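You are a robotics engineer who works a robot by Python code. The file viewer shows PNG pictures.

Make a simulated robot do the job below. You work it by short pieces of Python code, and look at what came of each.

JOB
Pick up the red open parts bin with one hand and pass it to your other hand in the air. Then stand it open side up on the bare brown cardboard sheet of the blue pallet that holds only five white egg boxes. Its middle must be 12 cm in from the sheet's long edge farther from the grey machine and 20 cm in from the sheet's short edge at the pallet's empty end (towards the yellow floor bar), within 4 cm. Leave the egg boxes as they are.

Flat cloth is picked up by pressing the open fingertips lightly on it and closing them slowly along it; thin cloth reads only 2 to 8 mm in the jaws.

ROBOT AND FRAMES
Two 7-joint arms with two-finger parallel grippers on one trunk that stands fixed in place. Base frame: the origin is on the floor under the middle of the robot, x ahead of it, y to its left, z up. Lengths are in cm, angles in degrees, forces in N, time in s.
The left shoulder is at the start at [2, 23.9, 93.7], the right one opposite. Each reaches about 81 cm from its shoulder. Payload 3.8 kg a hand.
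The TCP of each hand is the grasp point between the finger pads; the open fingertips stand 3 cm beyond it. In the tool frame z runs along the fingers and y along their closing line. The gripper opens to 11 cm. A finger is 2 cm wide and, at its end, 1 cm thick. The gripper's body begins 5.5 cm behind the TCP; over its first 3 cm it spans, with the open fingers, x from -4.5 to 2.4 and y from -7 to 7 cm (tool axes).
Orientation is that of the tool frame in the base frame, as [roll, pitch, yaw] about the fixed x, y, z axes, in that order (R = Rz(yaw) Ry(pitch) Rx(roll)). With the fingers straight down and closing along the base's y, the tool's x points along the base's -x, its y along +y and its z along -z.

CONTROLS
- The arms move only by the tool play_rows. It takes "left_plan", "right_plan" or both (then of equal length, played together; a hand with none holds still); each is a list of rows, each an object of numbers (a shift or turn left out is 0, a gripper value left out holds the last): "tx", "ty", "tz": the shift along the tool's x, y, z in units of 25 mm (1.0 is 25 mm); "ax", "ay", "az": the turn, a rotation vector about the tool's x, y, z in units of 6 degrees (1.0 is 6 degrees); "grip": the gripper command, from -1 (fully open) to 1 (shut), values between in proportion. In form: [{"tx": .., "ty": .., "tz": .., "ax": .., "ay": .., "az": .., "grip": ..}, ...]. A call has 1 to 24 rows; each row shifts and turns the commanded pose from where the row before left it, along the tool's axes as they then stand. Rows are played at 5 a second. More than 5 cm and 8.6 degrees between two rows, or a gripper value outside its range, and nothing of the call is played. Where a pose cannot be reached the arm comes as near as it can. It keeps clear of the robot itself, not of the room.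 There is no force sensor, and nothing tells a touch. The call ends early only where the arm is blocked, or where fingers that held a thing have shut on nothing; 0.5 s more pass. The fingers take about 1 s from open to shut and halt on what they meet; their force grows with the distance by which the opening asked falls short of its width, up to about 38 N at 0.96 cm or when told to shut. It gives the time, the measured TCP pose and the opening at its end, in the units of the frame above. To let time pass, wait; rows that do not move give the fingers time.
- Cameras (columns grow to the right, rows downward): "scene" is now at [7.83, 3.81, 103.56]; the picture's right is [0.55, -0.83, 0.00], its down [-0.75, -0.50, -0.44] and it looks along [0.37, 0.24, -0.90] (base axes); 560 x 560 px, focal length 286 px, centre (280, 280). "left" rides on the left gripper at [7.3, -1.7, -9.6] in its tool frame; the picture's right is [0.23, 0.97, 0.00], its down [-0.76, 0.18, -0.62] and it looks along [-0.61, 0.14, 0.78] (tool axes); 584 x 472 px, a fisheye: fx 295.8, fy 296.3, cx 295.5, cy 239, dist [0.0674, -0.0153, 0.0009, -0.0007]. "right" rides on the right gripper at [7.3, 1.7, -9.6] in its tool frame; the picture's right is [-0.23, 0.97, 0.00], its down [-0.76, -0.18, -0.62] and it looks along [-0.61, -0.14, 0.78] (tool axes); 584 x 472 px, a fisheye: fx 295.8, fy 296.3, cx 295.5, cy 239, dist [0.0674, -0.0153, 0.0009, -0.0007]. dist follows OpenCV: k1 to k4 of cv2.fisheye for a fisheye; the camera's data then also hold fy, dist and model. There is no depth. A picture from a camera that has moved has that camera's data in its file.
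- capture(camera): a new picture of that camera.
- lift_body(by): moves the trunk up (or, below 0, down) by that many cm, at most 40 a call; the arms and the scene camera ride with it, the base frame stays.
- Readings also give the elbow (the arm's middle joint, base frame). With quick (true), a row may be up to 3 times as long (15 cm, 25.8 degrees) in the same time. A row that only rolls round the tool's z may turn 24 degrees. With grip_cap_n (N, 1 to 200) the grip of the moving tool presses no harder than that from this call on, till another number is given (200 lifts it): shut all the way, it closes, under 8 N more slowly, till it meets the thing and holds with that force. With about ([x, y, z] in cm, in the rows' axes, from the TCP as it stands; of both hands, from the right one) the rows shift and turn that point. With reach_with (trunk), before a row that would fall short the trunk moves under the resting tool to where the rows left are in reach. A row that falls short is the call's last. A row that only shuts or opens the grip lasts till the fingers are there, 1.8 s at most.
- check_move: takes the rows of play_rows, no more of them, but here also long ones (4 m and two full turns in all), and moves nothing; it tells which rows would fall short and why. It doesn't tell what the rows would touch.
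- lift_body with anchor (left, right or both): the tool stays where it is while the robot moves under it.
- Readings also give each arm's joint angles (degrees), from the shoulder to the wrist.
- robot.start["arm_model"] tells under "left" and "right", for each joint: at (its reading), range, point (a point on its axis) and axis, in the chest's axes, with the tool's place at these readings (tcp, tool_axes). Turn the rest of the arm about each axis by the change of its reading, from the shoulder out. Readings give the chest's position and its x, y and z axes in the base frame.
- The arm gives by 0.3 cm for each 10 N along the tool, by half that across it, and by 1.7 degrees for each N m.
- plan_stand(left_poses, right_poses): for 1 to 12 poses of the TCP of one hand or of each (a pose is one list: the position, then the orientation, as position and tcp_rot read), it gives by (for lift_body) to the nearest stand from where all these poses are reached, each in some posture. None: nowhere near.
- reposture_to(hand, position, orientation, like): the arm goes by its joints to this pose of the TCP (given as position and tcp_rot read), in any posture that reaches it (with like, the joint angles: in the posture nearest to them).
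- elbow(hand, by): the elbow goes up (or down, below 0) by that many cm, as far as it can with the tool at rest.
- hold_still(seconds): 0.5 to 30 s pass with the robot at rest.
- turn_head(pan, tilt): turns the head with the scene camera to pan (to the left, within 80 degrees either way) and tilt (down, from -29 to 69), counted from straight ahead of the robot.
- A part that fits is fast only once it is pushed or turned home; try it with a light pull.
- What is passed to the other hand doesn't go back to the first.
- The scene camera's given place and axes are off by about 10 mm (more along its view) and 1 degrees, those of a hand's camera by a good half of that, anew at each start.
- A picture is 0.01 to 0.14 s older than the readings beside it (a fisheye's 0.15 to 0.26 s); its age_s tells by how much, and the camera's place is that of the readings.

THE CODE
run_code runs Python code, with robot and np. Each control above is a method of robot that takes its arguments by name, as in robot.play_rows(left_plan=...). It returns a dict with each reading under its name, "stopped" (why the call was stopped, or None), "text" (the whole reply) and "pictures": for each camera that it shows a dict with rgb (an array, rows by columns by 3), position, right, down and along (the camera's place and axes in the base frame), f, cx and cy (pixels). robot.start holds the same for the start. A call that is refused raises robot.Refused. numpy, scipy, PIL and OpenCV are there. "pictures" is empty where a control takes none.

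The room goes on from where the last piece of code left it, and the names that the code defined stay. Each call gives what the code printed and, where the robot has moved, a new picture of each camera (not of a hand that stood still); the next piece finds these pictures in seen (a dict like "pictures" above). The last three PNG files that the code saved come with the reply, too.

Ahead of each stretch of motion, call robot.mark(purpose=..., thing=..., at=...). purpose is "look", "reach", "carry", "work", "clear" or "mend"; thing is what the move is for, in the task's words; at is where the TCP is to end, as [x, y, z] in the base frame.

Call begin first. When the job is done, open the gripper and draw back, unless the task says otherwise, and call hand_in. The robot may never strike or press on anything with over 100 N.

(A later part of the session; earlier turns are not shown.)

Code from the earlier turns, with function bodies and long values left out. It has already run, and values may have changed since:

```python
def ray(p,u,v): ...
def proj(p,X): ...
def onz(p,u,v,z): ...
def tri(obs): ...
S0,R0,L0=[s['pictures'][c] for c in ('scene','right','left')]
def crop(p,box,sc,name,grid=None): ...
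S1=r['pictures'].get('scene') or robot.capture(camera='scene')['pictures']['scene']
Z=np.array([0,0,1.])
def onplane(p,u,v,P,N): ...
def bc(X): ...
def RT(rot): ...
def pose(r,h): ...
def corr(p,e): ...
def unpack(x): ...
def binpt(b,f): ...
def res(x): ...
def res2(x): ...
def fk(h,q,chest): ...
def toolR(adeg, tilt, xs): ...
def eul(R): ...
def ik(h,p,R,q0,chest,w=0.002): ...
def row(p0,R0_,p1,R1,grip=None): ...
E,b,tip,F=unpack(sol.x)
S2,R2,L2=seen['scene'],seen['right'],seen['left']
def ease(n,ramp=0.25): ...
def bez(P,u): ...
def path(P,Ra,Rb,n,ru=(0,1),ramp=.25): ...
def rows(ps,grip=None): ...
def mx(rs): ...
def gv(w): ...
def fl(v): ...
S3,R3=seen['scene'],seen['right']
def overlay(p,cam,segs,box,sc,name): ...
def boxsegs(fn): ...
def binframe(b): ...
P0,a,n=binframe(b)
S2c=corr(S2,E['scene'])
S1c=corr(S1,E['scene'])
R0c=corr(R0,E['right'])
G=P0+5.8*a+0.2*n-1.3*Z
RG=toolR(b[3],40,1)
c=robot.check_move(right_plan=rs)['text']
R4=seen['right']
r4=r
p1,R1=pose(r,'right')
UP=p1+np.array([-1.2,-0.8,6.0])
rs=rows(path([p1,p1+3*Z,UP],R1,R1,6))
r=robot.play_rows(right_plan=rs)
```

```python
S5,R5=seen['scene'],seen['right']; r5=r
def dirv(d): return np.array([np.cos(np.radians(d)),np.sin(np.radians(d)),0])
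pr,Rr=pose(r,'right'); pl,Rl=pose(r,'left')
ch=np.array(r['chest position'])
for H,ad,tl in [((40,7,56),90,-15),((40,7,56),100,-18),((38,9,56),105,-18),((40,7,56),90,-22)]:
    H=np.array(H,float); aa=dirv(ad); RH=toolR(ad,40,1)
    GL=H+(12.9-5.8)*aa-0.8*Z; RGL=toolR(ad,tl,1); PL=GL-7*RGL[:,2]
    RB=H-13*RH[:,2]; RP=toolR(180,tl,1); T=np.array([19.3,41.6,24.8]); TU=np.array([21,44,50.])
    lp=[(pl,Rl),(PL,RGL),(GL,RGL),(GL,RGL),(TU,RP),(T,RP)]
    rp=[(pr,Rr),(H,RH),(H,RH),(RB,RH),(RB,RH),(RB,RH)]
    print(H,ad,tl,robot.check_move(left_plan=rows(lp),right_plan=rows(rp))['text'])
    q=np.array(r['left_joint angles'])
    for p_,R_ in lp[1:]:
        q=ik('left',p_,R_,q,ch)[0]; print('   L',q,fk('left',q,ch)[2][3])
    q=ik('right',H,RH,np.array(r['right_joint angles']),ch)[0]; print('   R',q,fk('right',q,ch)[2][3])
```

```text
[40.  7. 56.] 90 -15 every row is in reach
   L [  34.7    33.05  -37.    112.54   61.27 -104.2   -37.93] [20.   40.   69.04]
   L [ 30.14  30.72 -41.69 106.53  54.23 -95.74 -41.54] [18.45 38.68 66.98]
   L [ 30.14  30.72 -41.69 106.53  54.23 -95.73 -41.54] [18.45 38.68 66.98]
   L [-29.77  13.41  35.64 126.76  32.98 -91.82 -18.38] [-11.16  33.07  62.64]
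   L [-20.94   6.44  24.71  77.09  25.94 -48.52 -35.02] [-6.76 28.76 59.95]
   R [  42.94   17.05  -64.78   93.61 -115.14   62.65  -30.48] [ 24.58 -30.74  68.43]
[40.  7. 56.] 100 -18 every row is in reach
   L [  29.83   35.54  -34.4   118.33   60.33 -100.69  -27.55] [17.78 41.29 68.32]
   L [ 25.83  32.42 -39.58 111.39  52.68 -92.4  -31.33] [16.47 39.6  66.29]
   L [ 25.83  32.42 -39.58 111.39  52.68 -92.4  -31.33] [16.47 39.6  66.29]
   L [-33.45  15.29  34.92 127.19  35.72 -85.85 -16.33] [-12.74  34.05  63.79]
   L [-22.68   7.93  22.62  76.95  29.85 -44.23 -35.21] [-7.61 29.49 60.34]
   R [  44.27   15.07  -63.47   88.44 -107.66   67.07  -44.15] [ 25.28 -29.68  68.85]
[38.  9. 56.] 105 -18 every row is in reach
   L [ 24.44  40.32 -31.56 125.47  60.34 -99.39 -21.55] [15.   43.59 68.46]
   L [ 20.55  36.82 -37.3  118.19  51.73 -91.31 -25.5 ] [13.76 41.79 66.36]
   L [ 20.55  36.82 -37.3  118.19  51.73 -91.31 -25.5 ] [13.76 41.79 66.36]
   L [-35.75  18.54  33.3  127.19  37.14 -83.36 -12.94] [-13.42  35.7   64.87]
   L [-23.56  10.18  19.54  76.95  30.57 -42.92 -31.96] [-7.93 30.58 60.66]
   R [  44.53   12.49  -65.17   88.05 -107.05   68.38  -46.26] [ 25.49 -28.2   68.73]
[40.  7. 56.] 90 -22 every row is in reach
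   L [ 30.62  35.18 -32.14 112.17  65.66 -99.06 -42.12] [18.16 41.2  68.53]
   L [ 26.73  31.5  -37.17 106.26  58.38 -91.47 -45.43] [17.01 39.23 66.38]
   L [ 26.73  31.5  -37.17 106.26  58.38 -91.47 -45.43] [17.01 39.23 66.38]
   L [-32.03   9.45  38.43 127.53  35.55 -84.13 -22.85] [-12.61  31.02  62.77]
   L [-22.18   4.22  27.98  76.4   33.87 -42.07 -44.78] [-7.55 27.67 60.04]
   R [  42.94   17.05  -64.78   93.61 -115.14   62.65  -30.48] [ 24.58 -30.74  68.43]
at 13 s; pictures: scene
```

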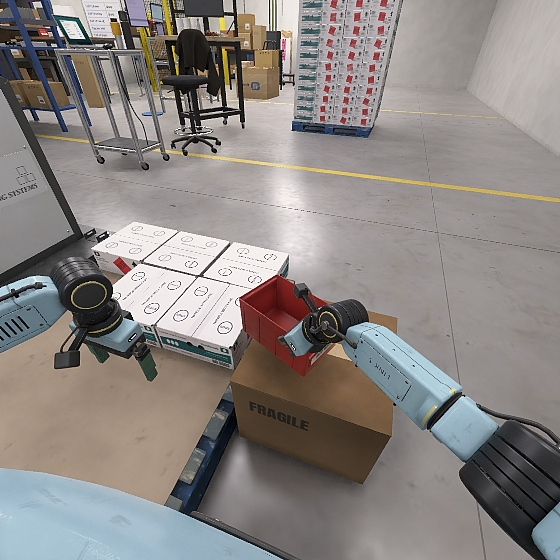

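```python
H=np.array([40,7,55.]); ad=100; tl=-17; aa=dirv(ad); RH=toolR(ad,39.7,1)
GL=H+(12.9-5.75)*aa-0.9*Z; RGL=toolR(ad,tl,1); PL=GL-7*RGL[:,2]
rp=path([pr,(pr+H)/2+1.5*Z,H],Rr,RH,11); rp+= [rp[-1]]*5
lp=path([pl,pl+np.array([2,-6,8]),PL-5*RGL[:,2]+2*aa,PL],Rl,RGL,16)
# bin in right tool frame
p4,R4t=pose(r4,'right'); R4t=toolR(b[3],39.7,1)
Bt=R4t.T@(P0-p4); BR=R4t.T@np.array([a,n,Z]).T
for (p_,R_),(q_,Q_) in zip(rp,lp):
    o=p_+R_@Bt; M=R_@BR
    print(M.T@(q_+Q_@np.array([0,0,3.])-o), M.T@(q_+Q_@np.array([7.3,-1.7,-9.6])-o))
rl=rows(lp,(-1,gv(5))); rr=rows(rp)
print(mx(rl),mx(rr)); c=robot.check_move(left_plan=rl,right_plan=rr)['text']; print(c)
if c.startswith('every'):
    robot.mark(purpose="carry",thing="red open parts bin",at=fl(H))
    r=robot.play_rows(left_plan=rl,right_plan=rr); print(r['text'],r['stopped']); print(PL,eul(RGL))
```

```text
[ 23.24 -29.32   0.96] [ 18.82 -35.44  13.53]
[ 23.89 -28.49   1.22] [ 19.78 -34.88  13.76]
[ 25.25 -26.61   1.66] [ 21.82 -33.5   14.14]
[ 26.95 -23.6    2.24] [ 24.64 -31.11  14.62]
[ 27.79 -20.17   3.01] [ 26.94 -28.21  15.24]
[ 28.15 -16.66   3.6 ] [ 28.85 -24.97  15.66]
[ 28.07 -13.17   4.05] [ 30.37 -21.46  15.92]
[27.6  -9.75  4.38] [ 31.46 -17.74  16.04]
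[26.74 -6.44  4.6 ] [ 32.12 -13.86  16.05]
[25.54 -3.3   4.73] [32.31 -9.87 15.95]
[23.76 -1.23  4.76] [31.65 -6.88 15.75]
[21.6  -0.23  4.65] [30.35 -5.   15.4 ]
[19.22 -0.03  4.31] [28.65 -4.01 14.82]
[16.93  0.12  3.68] [26.93 -2.98 13.94]
[15.33  0.2   2.91] [25.69 -2.21 13.  ]
[14.4   0.22  2.19] [24.98 -1.72 12.16]
[14.02  0.22  1.76] [24.68 -1.48 11.67]
(np.float64(2.3434638318991112), np.float64(6.287698088722722)) (np.float64(1.5885310789544556), np.float64(3.6722080573136777))
every row is in reach
time_s: 16.6
left_position: [38.58, 16.08, 60.87]
left_tcp_rot: [-179.7, 17.2, 100.2]
left_gripper_width: 5.0
left_joint angles: [33.5, 39.1, -41.1, 116.9, 62.4, -95.5, -25.6]
left_elbow: [18.42, 42.65, 69.87]
right_position: [39.9, 6.96, 55.19]
right_tcp_rot: [179.3, -39.6, 100.4]
right_gripper_width: 0.28
right_joint angles: [43.4, 14.8, -63.4, 87.6, -108.6, 66.6, -45.2]
right_elbow: [24.82, -29.57, 68.67]
left joints allow a turn about the tool's z of: [150.0, -210.0]
right joints allow a turn about the tool's z of: [240.0, -130.0]
trunk travel left (down, up): [-0.3, 56.7]
chest position: [0.12, 0.03, 90.7]
chest axes: [[1.0, 0.0, -0.0002], [0.0, 1.0, 0.0], [0.0002, 0.0, 1.0]]
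head pan, tilt: [19.9, 40.0] None
[38.4  16.06 60.79] [-179.99999999999997, 17.00000000000001, 100.00000000000001]
at 17 s; pictures: scene, right, left
```

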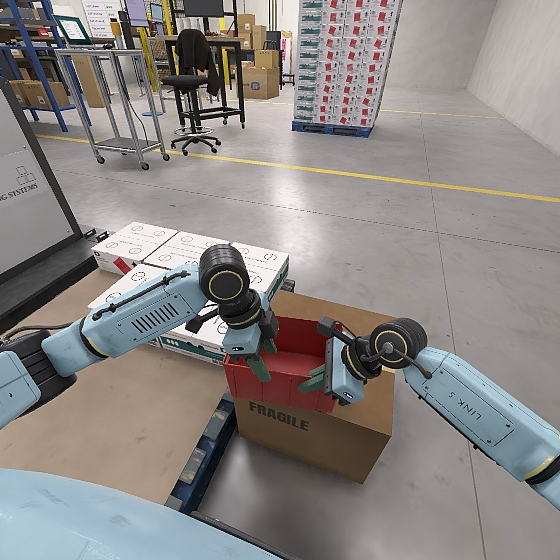

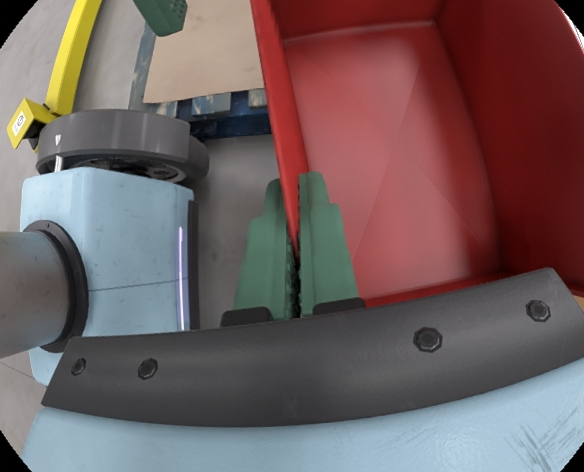

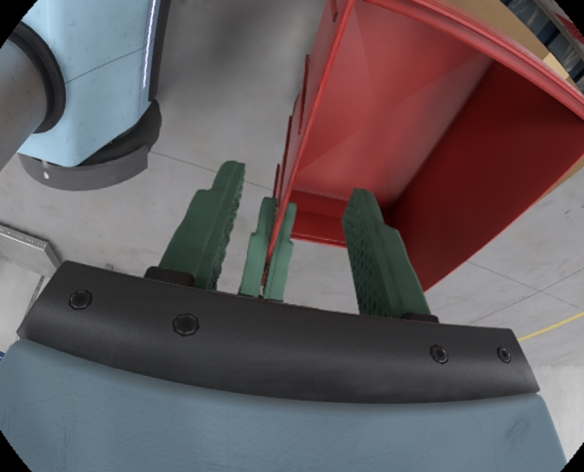

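```python
S6,R6,L6=seen['scene'],seen['right'],seen['left']; r6=r
pr,Rr=pose(r,'right'); pl,Rl=pose(r,'left')
p4,R4m=pose(r4,'right')
for nm,Rg in (('cmd',R4t),):
    Bt=Rg.T@(P0-p4); BR=Rg.T@np.array([a,n,Z]).T
o=pr+Rr@Bt; M=Rr@BR; print(o,M)
fn=lambda f:o+M@np.array([f[0]*b[4],f[1]*b[5],(f[2]-1)*b[6]])
overlay(L6,'left',boxsegs(fn),(220,0,584,320),3,'a.png')
overlay(S6,'scene',boxsegs(fn),(210,290,380,430),6,'b.png')
overlay(R6,'right',boxsegs(fn),(0,0,584,340),2,'c.png')
print('sheet corner',tri([(corr(R6,E['right']),143,102),(corr(R3,E['right']),69,269.7),(corr(R5,E['right']),79.5,281)]))
```

```text
[40.66  1.31 56.37] [[-0.17  0.98 -0.01]
 [ 0.98  0.17  0.  ]
 [-0.    0.01  1.  ]]
sheet corner (array([ 0.07, 37.9 , 14.67]), [0.11, 0.54, 0.52])
at 17 s; pictures: a.png, b.png, c.png
```

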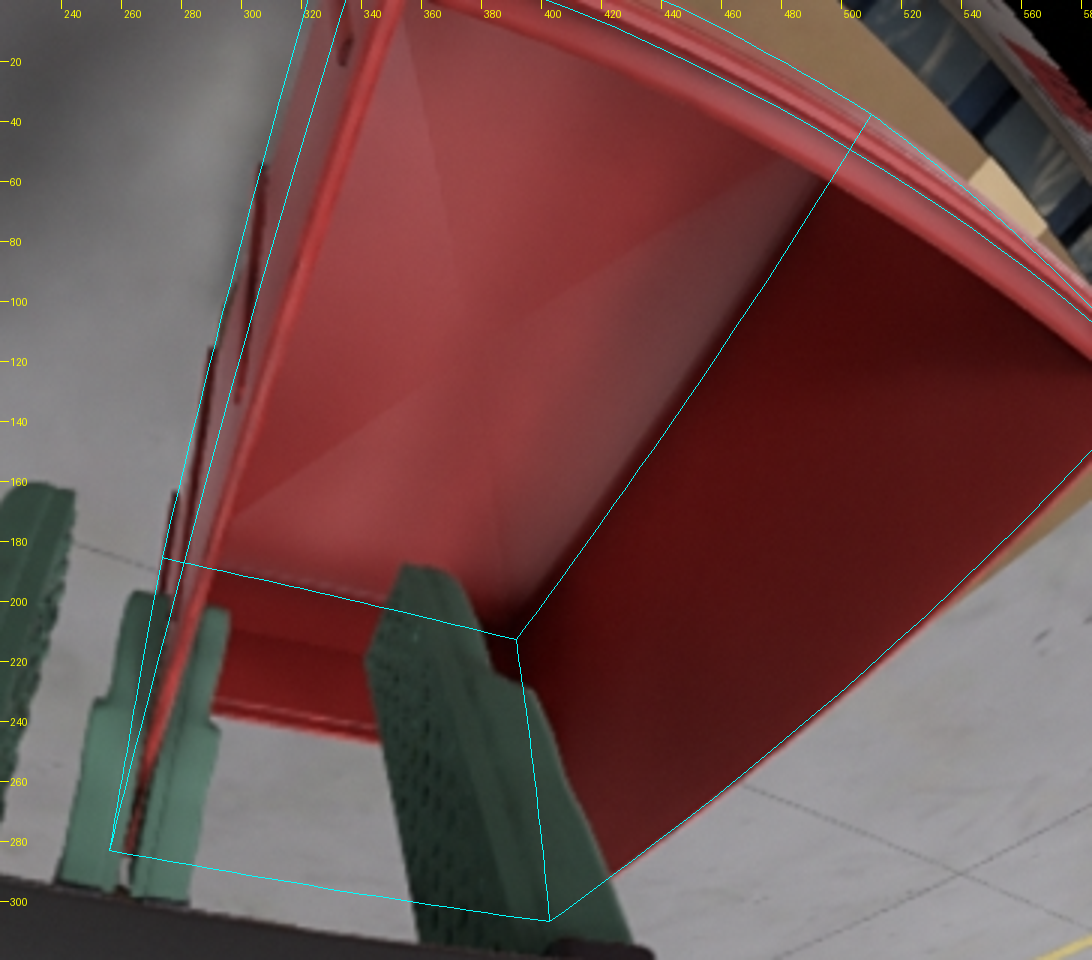

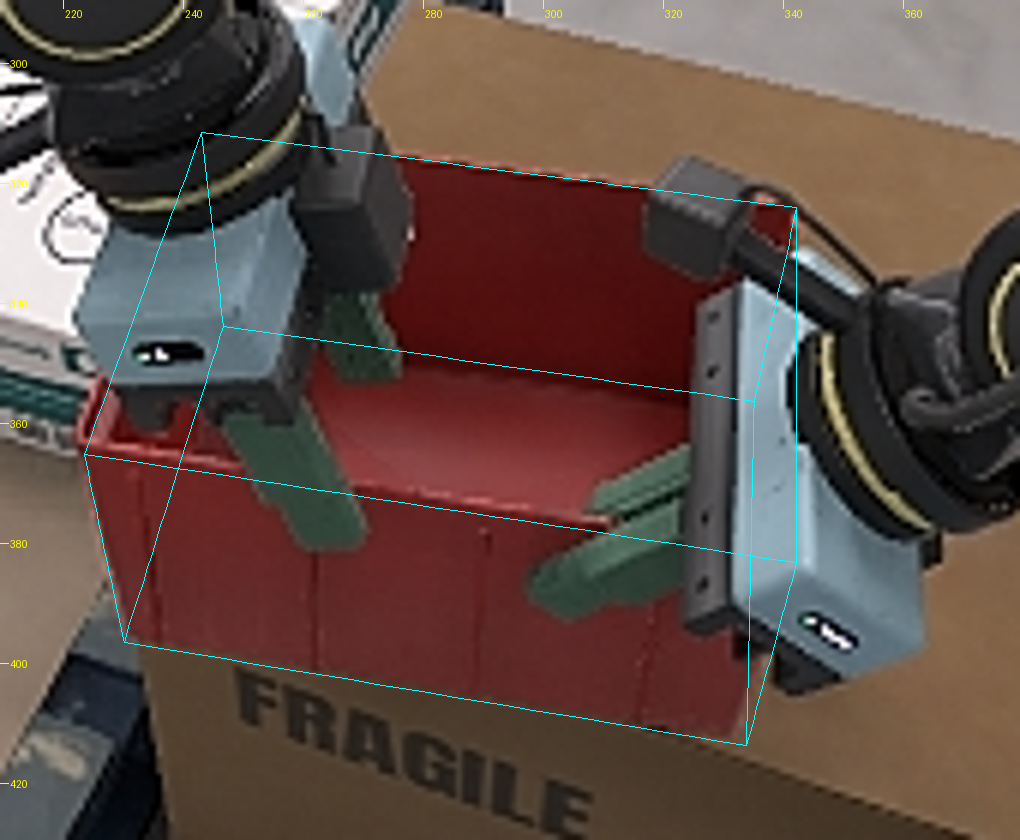

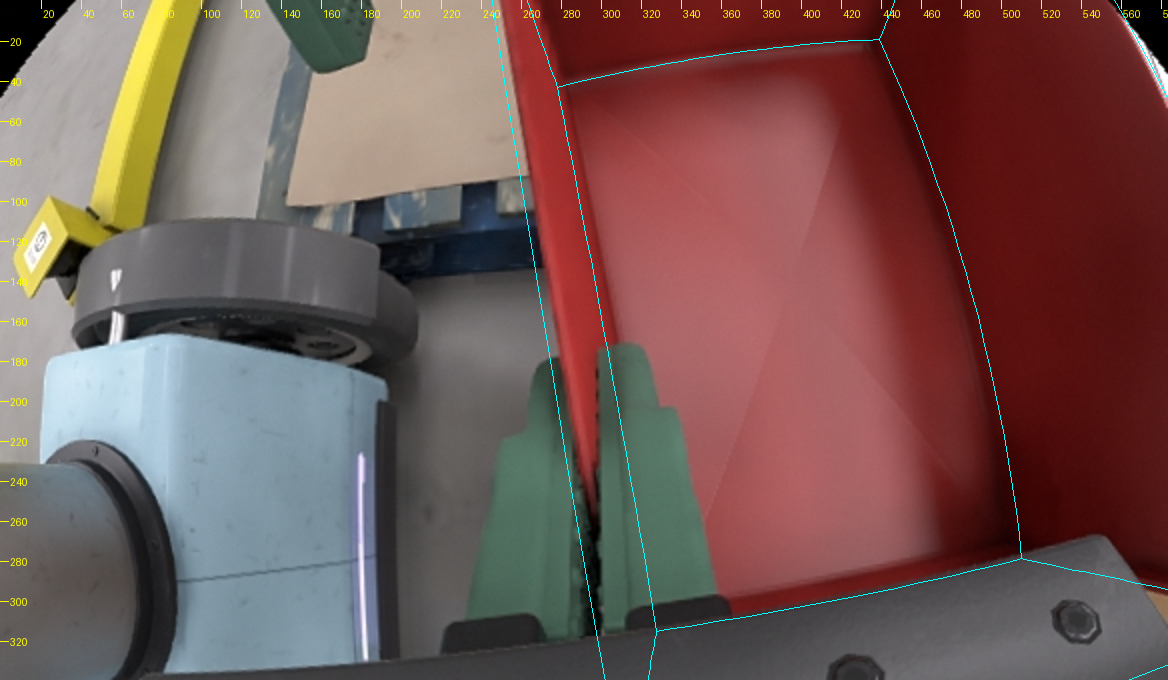

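```python
GL=o+M@np.array([12.9,0.4,-2.2])
t=np.radians(tl); zt=M@np.array([np.sin(t),0,-np.cos(t)]); xt=M@np.array([np.cos(t),0,np.sin(t)])
RGL=np.array([xt,np.cross(zt,xt),zt]).T
rs=rows(path([pl,GL],Rl,RGL,7),(gv(5),gv(3)))
c=robot.check_move(left_plan=rs)['text']; print(c,GL,eul(RGL))
if c.startswith('every'):
    robot.mark(purpose="reach",thing="red open parts bin",at=fl(GL))
    r=robot.play_rows(left_plan=rs); print(r['stopped'],r['left_position'],r['left_tcp_rot'])
    if r['stopped'] is None and np.linalg.norm(np.array(r['left_position'])-GL)<0.45:
        r=robot.play_rows(left_plan=[{'grip':1.0}])
    print(r['text'])
```

```text
every row is in reach [38.85 14.08 54.15] [179.43570812866463, 17.097118907924507, 99.78788768200207]
None [38.7, 14.11, 54.11] [179.3, 17.0, 99.8]
time_s: 19.1
left_position: [38.66, 14.11, 54.07]
left_tcp_rot: [179.5, 16.9, 100.0]
left_gripper_width: 0.28
left_joint angles: [29.2, 35.7, -46.3, 110.3, 54.1, -87.4, -28.8]
left_elbow: [16.99, 40.87, 67.83]
right_position: [39.95, 6.96, 55.16]
right_tcp_rot: [179.3, -39.6, 100.4]
right_gripper_width: 0.28
right_joint angles: [43.4, 14.8, -63.4, 87.5, -108.6, 66.6, -45.3]
right_elbow: [24.82, -29.57, 68.67]
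left joints allow a turn about the tool's z of: [150.0, -240.0]
trunk travel left (down, up): [-0.3, 56.7]
chest position: [0.12, 0.04, 90.7]
chest axes: [[1.0, 0.0, -0.0002], [0.0, 1.0, -0.0001], [0.0002, 0.0001, 1.0]]
head pan, tilt: [19.9, 40.0]
at 19 s; pictures: scene, left
```

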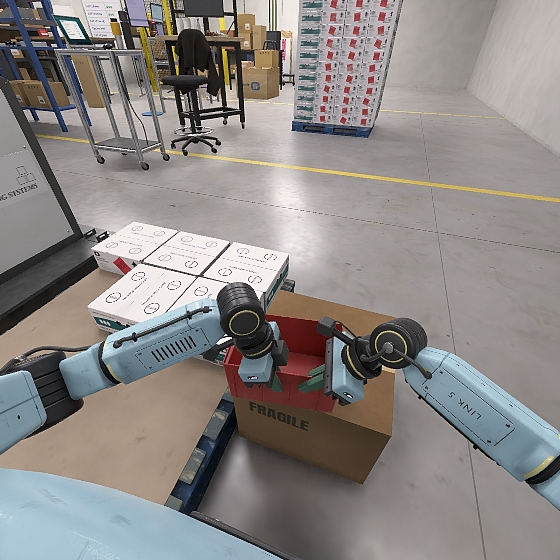

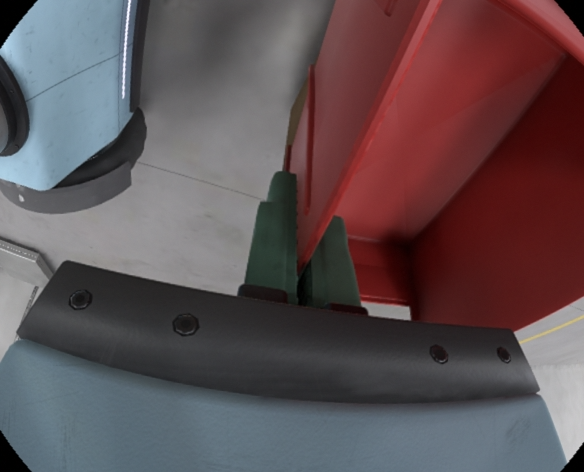

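```python
L7=seen['left']; r7=r
pr,Rr=pose(r,'right'); pl7,Rl7=pose(r,'left')
o=pr+Rr@Bt; M=Rr@BR
BtL=Rl7.T@(o-pl7); BRL=Rl7.T@M
RB=pr-12*Rr[:,2]+np.array([0,-7,0.])
rs=[{'grip':gv(5.5)}]+rows(path([pr,pr-10*Rr[:,2],RB],Rr,Rr,9))
c=robot.check_move(right_plan=rs)['text']; print(c,mx(rs[1:]))
if c.startswith('every'):
    robot.mark(purpose="clear",thing="red open parts bin",at=fl(RB))
    r=robot.play_rows(right_plan=rs); print(r['text'],r['stopped'])
L8=robot.capture(camera='left')['pictures']['left']; S8=robot.capture(camera='scene')['pictures']['scene']; R8=robot.capture(camera='right')['pictures']['right']; r8=r
pl,Rl=pose(r,'left'); o=pl+Rl@BtL; M=Rl@BRL; print(o,M)
overlay(L8,'left',boxsegs(fn),(0,0,584,472),2,'a.png')
overlay(S8,'scene',boxsegs(fn),(210,290,380,430),6,'b.png')
overlay(R8,'right',boxsegs(fn),(0,0,584,340),2,'c.png')
```

```text
every row is in reach (np.float64(2.4325353154637206), np.float64(0.0))
time_s: 22.0
left_position: [38.72, 13.97, 54.0]
left_tcp_rot: [179.7, 16.9, 100.0]
left_gripper_width: 0.28
left_joint angles: [29.3, 35.6, -46.3, 110.2, 54.3, -87.5, -28.8]
left_elbow: [17.26, 40.88, 67.74]
right_position: [41.17, -7.5, 64.33]
right_tcp_rot: [179.4, -39.6, 100.4]
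right_gripper_width: 5.47
right_joint angles: [46.1, 35.6, -51.5, 103.5, -93.4, 77.9, -48.0]
right_elbow: [23.27, -40.97, 72.59]
right joints allow a turn about the tool's z of: [220.0, -120.0]
trunk travel left (down, up): [-0.3, 56.7]
chest position: [0.12, 0.03, 90.64]
chest axes: [[1.0, 0.0, -0.0002], [0.0, 1.0, -0.0001], [0.0002, 0.0001, 1.0]]
head pan, tilt: [19.9, 40.0] None
[40.77  1.17 56.27] [[-0.17  0.99 -0.01]
 [ 0.99  0.17  0.  ]
 [-0.    0.01  1.  ]]
at 22 s; pictures: scene, right, a.png, b.png, c.png
```

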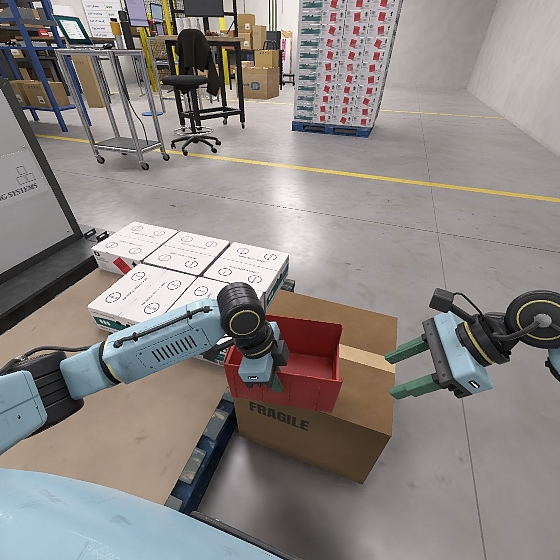

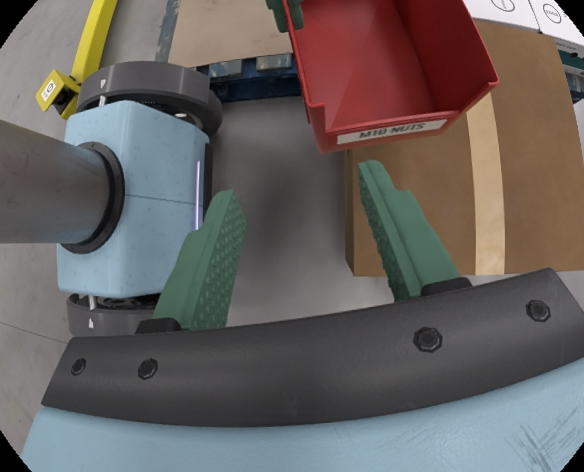

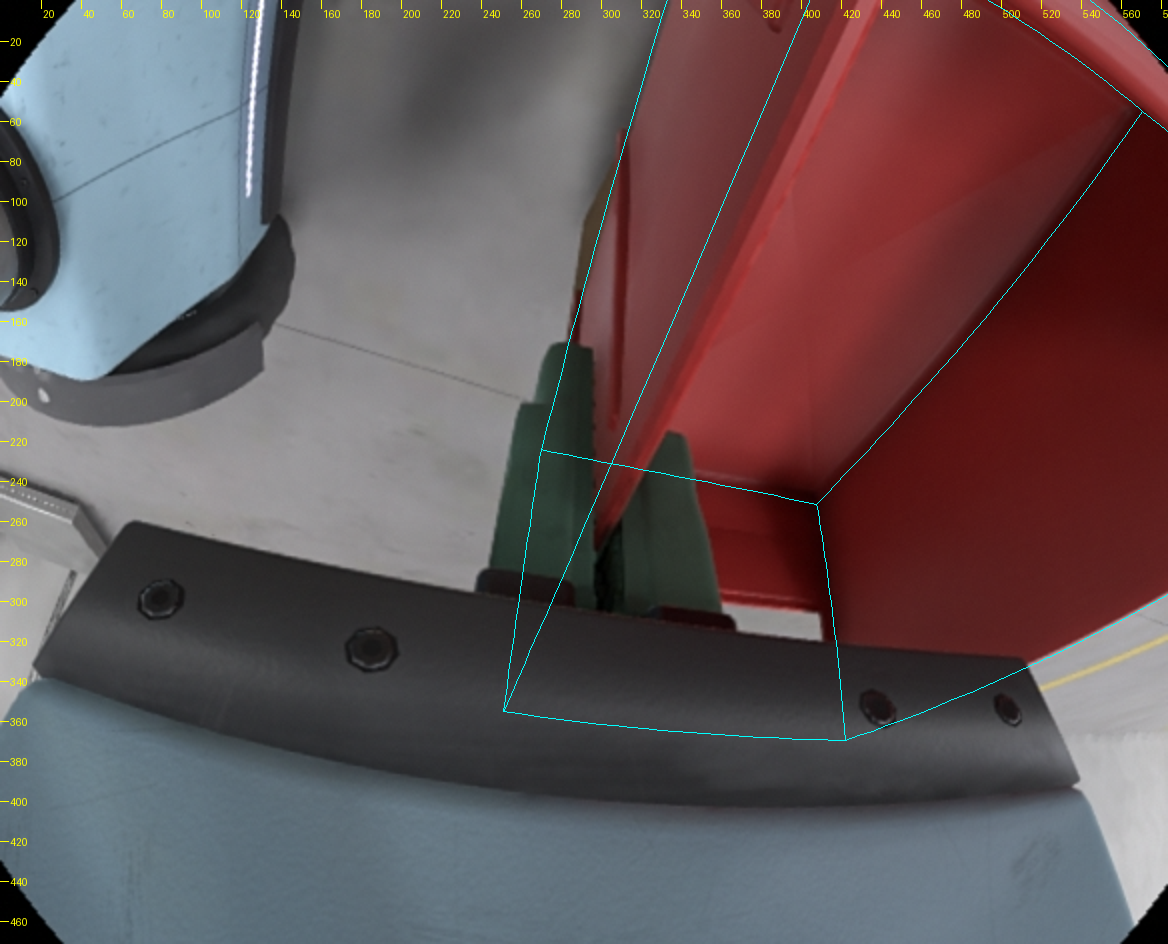

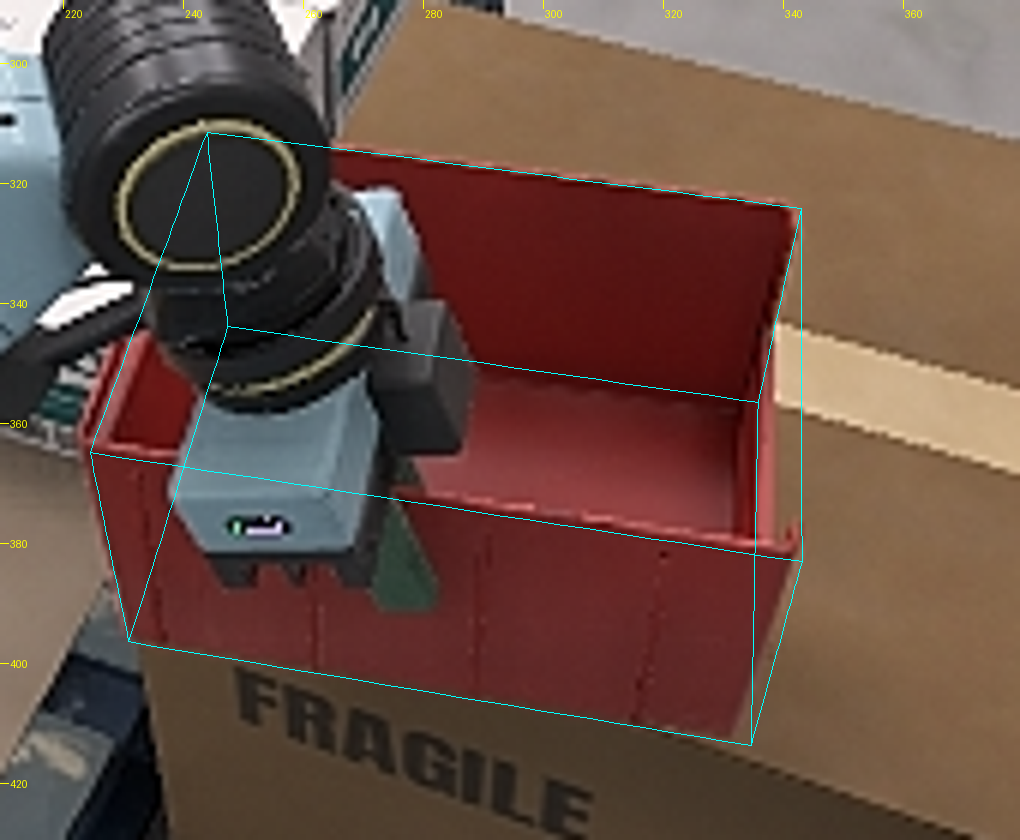

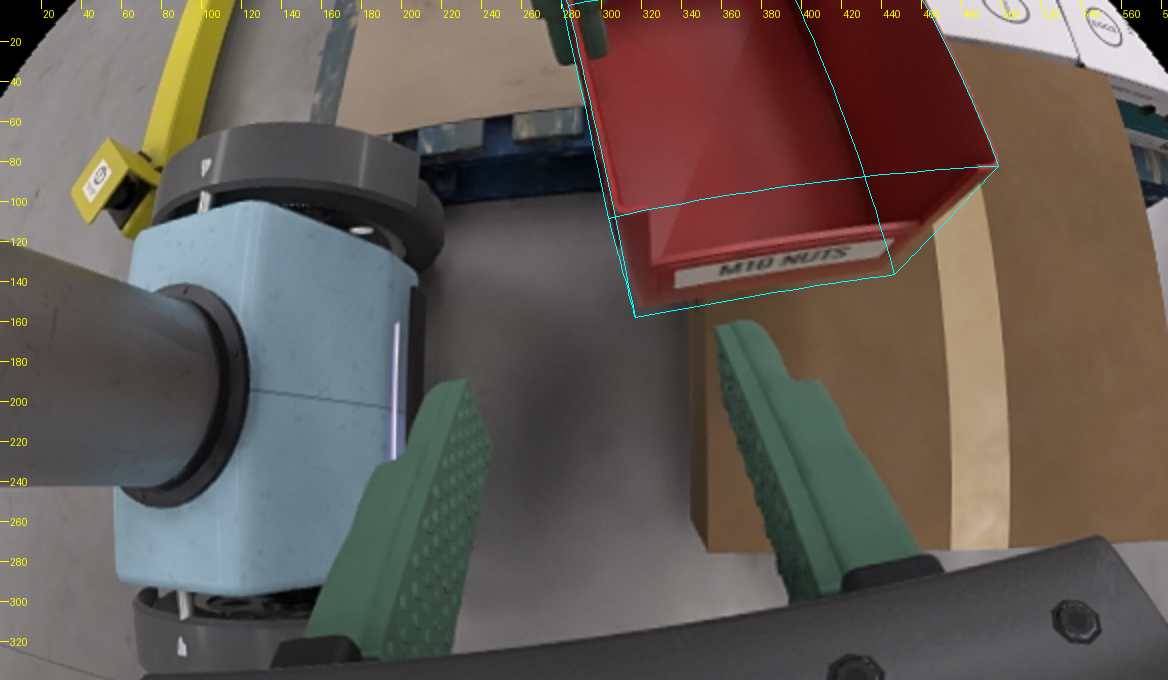

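```python
from scipy.ndimage import gaussian_filter, map_coordinates
def darkest(p,cam,X,rad=5):
    q=corr(p,E[cam]); u,v=proj(q,X); g=p['rgb'].astype(float).mean(2); g=gaussian_filter(g,1.8)-gaussian_filter(g,6)
    us,vs=np.meshgrid(np.arange(u-rad,u+rad,.25),np.arange(v-rad,v+rad,.25)); val=map_coordinates(g,[vs,us],order=3); i=val.argmin()
    return q,us.flat[i],vs.flat[i]
Lc=corr(L0,E['left'])
for uv in [(354,81),(298,62)]:
    X=onz(Lc,*uv,14.7)
    ob=[darkest(p,c_,X) for p,c_ in [(L0,'left'),(L2,'left'),(R3,'right'),(R4,'right'),(R5,'right')]]
    print(tri(ob))
def edge(p,cam,pts,nrm,z=14.7):
    q=corr(p,E[cam]); im=p['rgb'].astype(float); g=im[...,0]-im[...,2]; out=[]
    for X in pts:
        ts=np.arange(-3,3,.05); uv=np.array([proj(q,np.array([*X,z])+t*np.array([*nrm,0])) for t in ts])
        val=map_coordinates(gaussian_filter(g,.7),[uv[:,1],uv[:,0]],order=3); i=np.gradient(val).argmax()
        out.append(np.array(X)+ts[i]*np.array(nrm))
    return np.array(out)
for p in (R3,R4,R5,R6):
    print('long',edge(p,'right',[(x,37) for x in (4,8,14,20,26)],(0,1))[:,1],'short',edge(p,'right',[(.5,y) for y in (41,45,49,55,62)],(1,0))[:,0])
print('L0 long',edge(L0,'left',[(x,37) for x in (21,26,35,45,55)],(0,1))[:,1])
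print('S8 long',edge(S8,'scene',[(x,37) for x in (28,35,42,48)],(0,1))[:,1])
C=np.array([20.5,48.8,14.7]); print(proj(corr(S8,E['scene']),C))
Mt=np.array([[-1,0,0],[0,1,0],[0,0,1.]]).T
RP=Mt@BRL.T
cb=np.array([b[4]/2+.2,b[5]/2+.12,-b[6]])
T=C-RP@(BtL+BRL@cb); print(T,eul(RP),np.linalg.det(RP))
TU=T+4*Z
lp=path([pl,pl+np.array([-9,20,1.]),T+np.array([0,2,30.]),TU],Rl,RP,22,ru=(0,.8),ramp=.2)
def bdist(X,lo,hi): return np.linalg.norm(np.maximum(0,np.maximum(np.array(lo)-X,X-np.array(hi))),axis=1).min()
gp=np.array([[i*b[4],j*b[5],-k*b[6]] for i in np.linspace(0,1,9) for j in np.linspace(0,1,7) for k in (0,.5,1)])
for p_,R_ in lp:
    X=p_+(R_@(BtL[:,None]+BRL@gp.T)).T
    print(p_,[round(bdist(X,*bx),1) for bx in [((44.5,-13,0),(85,30,35.3)),((58,37,0),(119,127,27.5)),((-17,-29,0),(17,29,32))]])
rs=rows(lp); print(mx(rs),robot.check_move(left_plan=rs)['text'])
```

```text
(array([29.68, 53.33, 14.38]), [0.41, 0.3, 0.43, 0.2, 0.27])
(array([29.13, 42.74, 14.4 ]), [0.47, 0.36, 0.46, 0.23, 0.33])
long [37.5 37.1 37.1 37.1 37.1] short [-0.15  0.15  0.45  0.6   0.4 ]
long [36.7  36.35 36.35 36.45 36.5 ] short [0.35 0.55 0.9  1.   0.95]
long [37.   36.65 36.7  36.75 36.8 ] short [0.35 0.55 0.75 0.95 0.6 ]
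long [36.9  36.5  36.55 36.6  36.65] short [-0.15 -0.    0.25  0.2   1.6 ]
L0 long [36.55 36.6  36.5  36.55 36.55]
S8 long [36.5  36.4  36.45 36.4 ]
[129.41 477.28]
[19.15 41.57 24.61] [-179.9366800596614, 16.800894614302784, -179.7900358379694] 1.0
[38.72 13.97 54.  ] [np.float64(8.8), np.float64(21.0), np.float64(23.3)]
[38.45 14.56 54.03] [np.float64(8.9), np.float64(20.8), np.float64(22.9)]
[37.91 15.73 54.09] [np.float64(8.9), np.float64(20.5), np.float64(22.1)]
[37.08 17.47 54.16] [np.float64(9.0), np.float64(20.4), np.float64(21.0)]
[35.94 19.75 54.24] [np.float64(9.1), np.float64(21.0), np.float64(19.5)]
[34.63 22.22 54.27] [np.float64(9.1), np.float64(21.4), np.float64(18.0)]
[33.26 24.66 54.24] [np.float64(9.1), np.float64(21.4), np.float64(16.8)]
[31.83 27.05 54.11] [np.float64(8.9), np.float64(20.8), np.float64(16.0)]
[30.35 29.4  53.83] [np.float64(8.7), np.float64(19.7), np.float64(15.4)]
[28.81 31.68 53.35] [np.float64(8.2), np.float64(19.1), np.float64(14.9)]
[27.23 33.87 52.61] [np.float64(8.2), np.float64(19.3), np.float64(14.5)]
[25.66 35.9  51.52] [np.float64(8.9), np.float64(19.8), np.float64(14.0)]
[24.15 37.69 50.  ] [np.float64(10.0), np.float64(20.4), np.float64(13.5)]
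[22.8  39.16 48.05] [np.float64(11.0), np.float64(21.1), np.float64(12.9)]
[21.67 40.27 45.75] [np.float64(12.4), np.float64(21.9), np.float64(12.5)]
[20.8  41.03 43.21] [np.float64(14.1), np.float64(23.0), np.float64(12.4)]
[20.15 41.5  40.54] [np.float64(15.6), np.float64(24.3), np.float64(12.5)]
[19.69 41.75 37.8 ] [np.float64(16.6), np.float64(25.3), np.float64(12.6)]
[19.39 41.83 35.02] [np.float64(16.8), np.float64(25.6), np.float64(12.7)]
[19.23 41.79 32.47] [np.float64(16.9), np.float64(25.8), np.float64(12.6)]
[19.17 41.7  30.55] [np.float64(16.9), np.float64(25.9), np.float64(12.5)]
[19.15 41.62 29.26] [np.float64(16.9), np.float64(25.9), np.float64(12.4)]
[19.15 41.57 28.61] [np.float64(16.8), np.float64(25.9), np.float64(12.4)]
(np.float64(2.794048612763651), np.float64(5.38447507088479)) every row is in reach
at 22 s; pictures: scene
```

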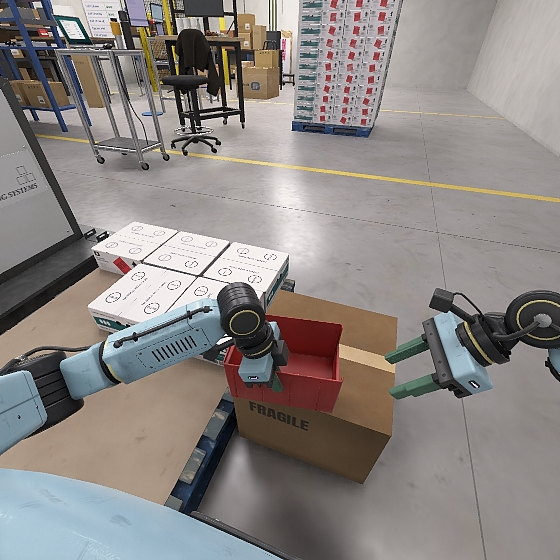

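```python
C=np.array([20.6,48.6,14.55]); T=C-RP@(BtL+BRL@cb); TU=T+3*Z
lp=path([pl,pl+np.array([-9,20,1.]),T+np.array([0,2,30.]),TU],Rl,RP,22,ru=(0,.8),ramp=.2)
rs=rows(lp); c=robot.check_move(left_plan=rs)['text']; print(c)
if c.startswith('every'):
    robot.mark(purpose="carry",thing="red open parts bin",at=fl(T))
    r=robot.play_rows(left_plan=rs); print(r['text'],r['stopped'],TU)
L9=robot.capture(camera='left')['pictures']['left']; R9=robot.capture(camera='right')['pictures']['right']; r9=r
pl,Rl=pose(r,'left'); o=pl+Rl@BtL; M=Rl@BRL; print(o+M@cb,M)
sheet=[(np.array([.6,36.6,14.55]),np.array([60,36.6,14.55])),(np.array([.6,36.6,14.55]),np.array([.6,80,14.55]))]
overlay(L9,'left',boxsegs(fn)+sheet,(0,0,584,472),2,'a.png')
overlay(R9,'right',boxsegs(fn)+sheet,(140,0,380,120),5,'b.png')
```

```text
every row is in reach
time_s: 26.8
left_position: [19.61, 41.41, 27.37]
left_tcp_rot: [179.7, 17.4, 179.7]
left_gripper_width: 0.28
left_joint angles: [-23.0, 46.7, -27.2, 84.2, 24.2, -28.7, 29.8]
left_elbow: [-4.56, 46.33, 68.41]
right_position: [41.15, -7.45, 64.32]
right_tcp_rot: [179.4, -39.6, 100.4]
right_gripper_width: 5.47
right_joint angles: [45.9, 35.5, -51.6, 103.4, -93.5, 77.7, -48.1]
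right_elbow: [23.27, -40.75, 72.74]
left joints allow a turn about the tool's z of: [320.0, -310.0]
trunk travel left (down, up): [-0.3, 56.7]
chest position: [-0.01, 0.05, 90.78]
chest axes: [[1.0, 0.0, -0.0001], [0.0, 1.0, -0.0002], [0.0001, 0.0002, 1.0]]
head pan, tilt: [19.9, 40.0] None [19.25 41.37 27.46]
[21.12 48.69 17.52] [[-1.    0.01 -0.01]
 [ 0.01  1.   -0.01]
 [-0.01  0.01  1.  ]]
at 27 s; pictures: scene, left, a.png, b.png
```

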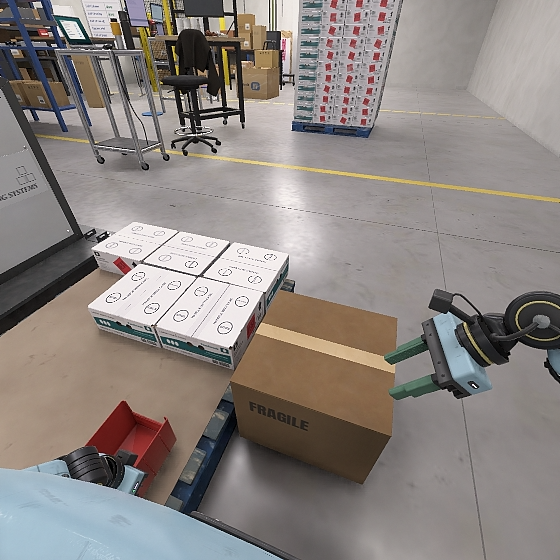

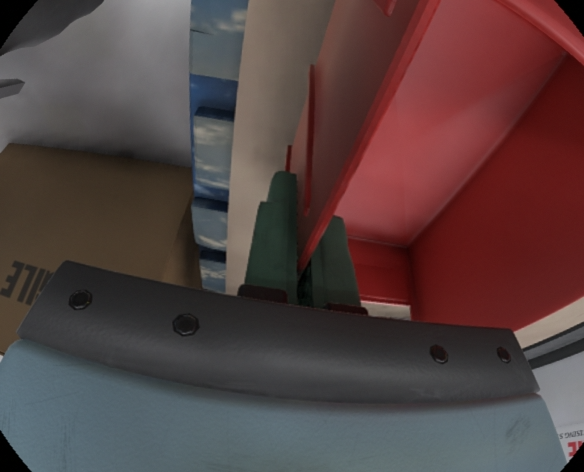

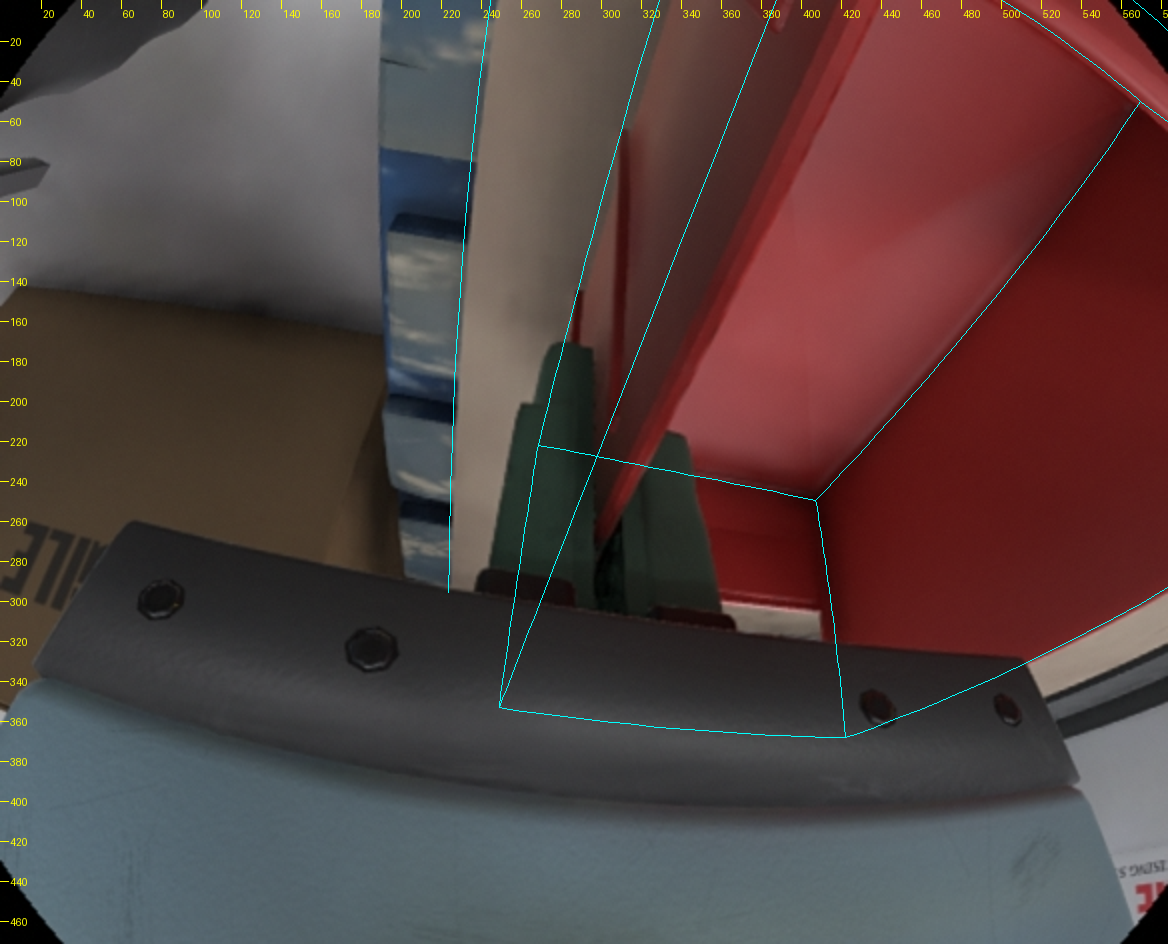

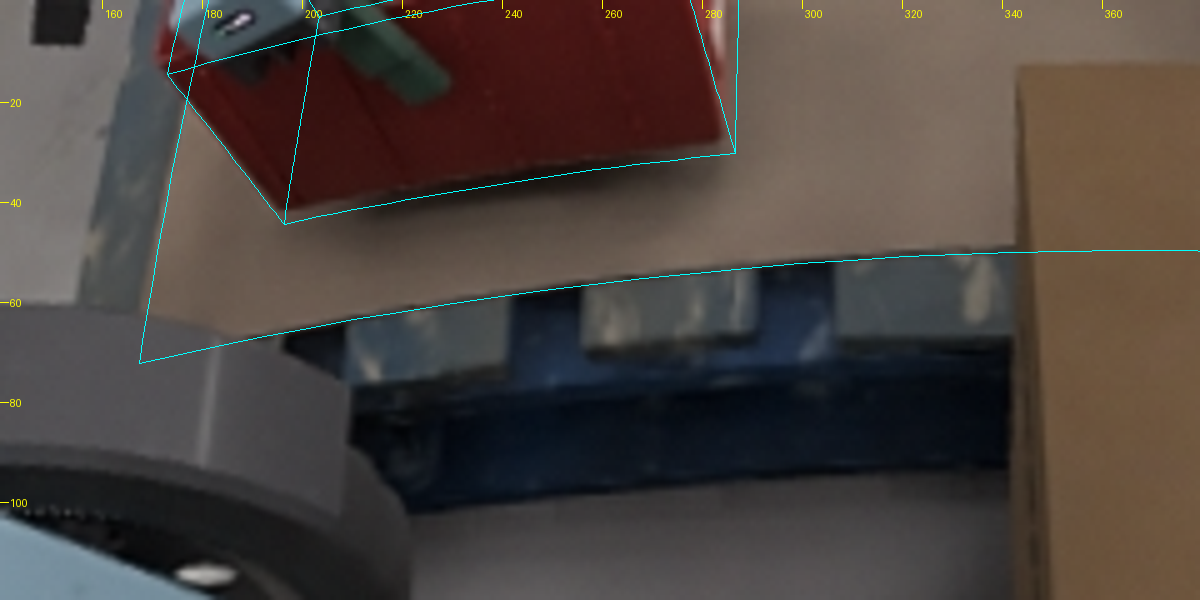

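```python
for l_,r_ in [((237,80),(241.5,58)),((231,119),(256,56.5)),((226.5,197.5),(290.5,53))]:
    print(tri([(corr(L9,E['left']),*l_),(corr(R9,E['right']),*r_)]))
T2=T+np.array([0.1,0,-0.25])
rs=rows(path([pl,T2],Rl,RP,6,ramp=.4)); c=robot.check_move(left_plan=rs)['text']; print(c)
robot.mark(purpose="carry",thing="red open parts bin",at=fl(T2))
r=robot.play_rows(left_plan=rs); print(r['text'],r['stopped'],T2,eul(RP))
L10=robot.capture(camera='left')['pictures']['left']; R10=robot.capture(camera='right')['pictures']['right']; r10=r
pl,Rl=pose(r,'left'); o=pl+Rl@BtL; M=Rl@BRL; print(o+M@cb,M)
overlay(L10,'left',boxsegs(fn)+sheet,(0,0,584,472),2,'a.png')
overlay(R10,'right',boxsegs(fn)+sheet,(140,0,380,120),5,'b.png')
```

```text
(array([21.06, 36.79, 14.4 ]), [0.1, 0.1])
(array([24.66, 36.64, 14.33]), [0.16, 0.16])
(array([33.3 , 36.55, 14.88]), [0.19, 0.19])
every row is in reach
time_s: 28.3
left_position: [19.4, 41.54, 24.49]
left_tcp_rot: [178.7, 17.0, -179.8]
left_gripper_width: 0.28
left_joint angles: [-19.3, 42.2, -29.1, 75.9, 23.0, -26.0, 27.8]
left_elbow: [-3.94, 44.56, 66.6]
right_position: [41.14, -7.48, 64.33]
right_tcp_rot: [179.3, -39.6, 100.4]
right_gripper_width: 5.47
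right_joint angles: [45.9, 35.5, -51.6, 103.4, -93.5, 77.7, -48.2]
right_elbow: [23.27, -40.75, 72.74]
left joints allow a turn about the tool's z of: [330.0, -310.0]
trunk travel left (down, up): [-0.3, 56.7]
chest position: [-0.03, 0.01, 90.79]
chest axes: [[1.0, 0.0, 0.0001], [0.0, 1.0, 0.0003], [-0.0001, -0.0003, 1.0]]
head pan, tilt: [19.9, 40.0] None [19.35 41.37 24.21] [-179.9366800596614, 16.800894614302784, -179.7900358379694]
[20.74 49.   14.75] [[-1.   -0.01 -0.  ]
 [-0.01  1.   -0.02]
 [-0.    0.02  1.  ]]
at 28 s; pictures: scene, left, a.png, b.png
```

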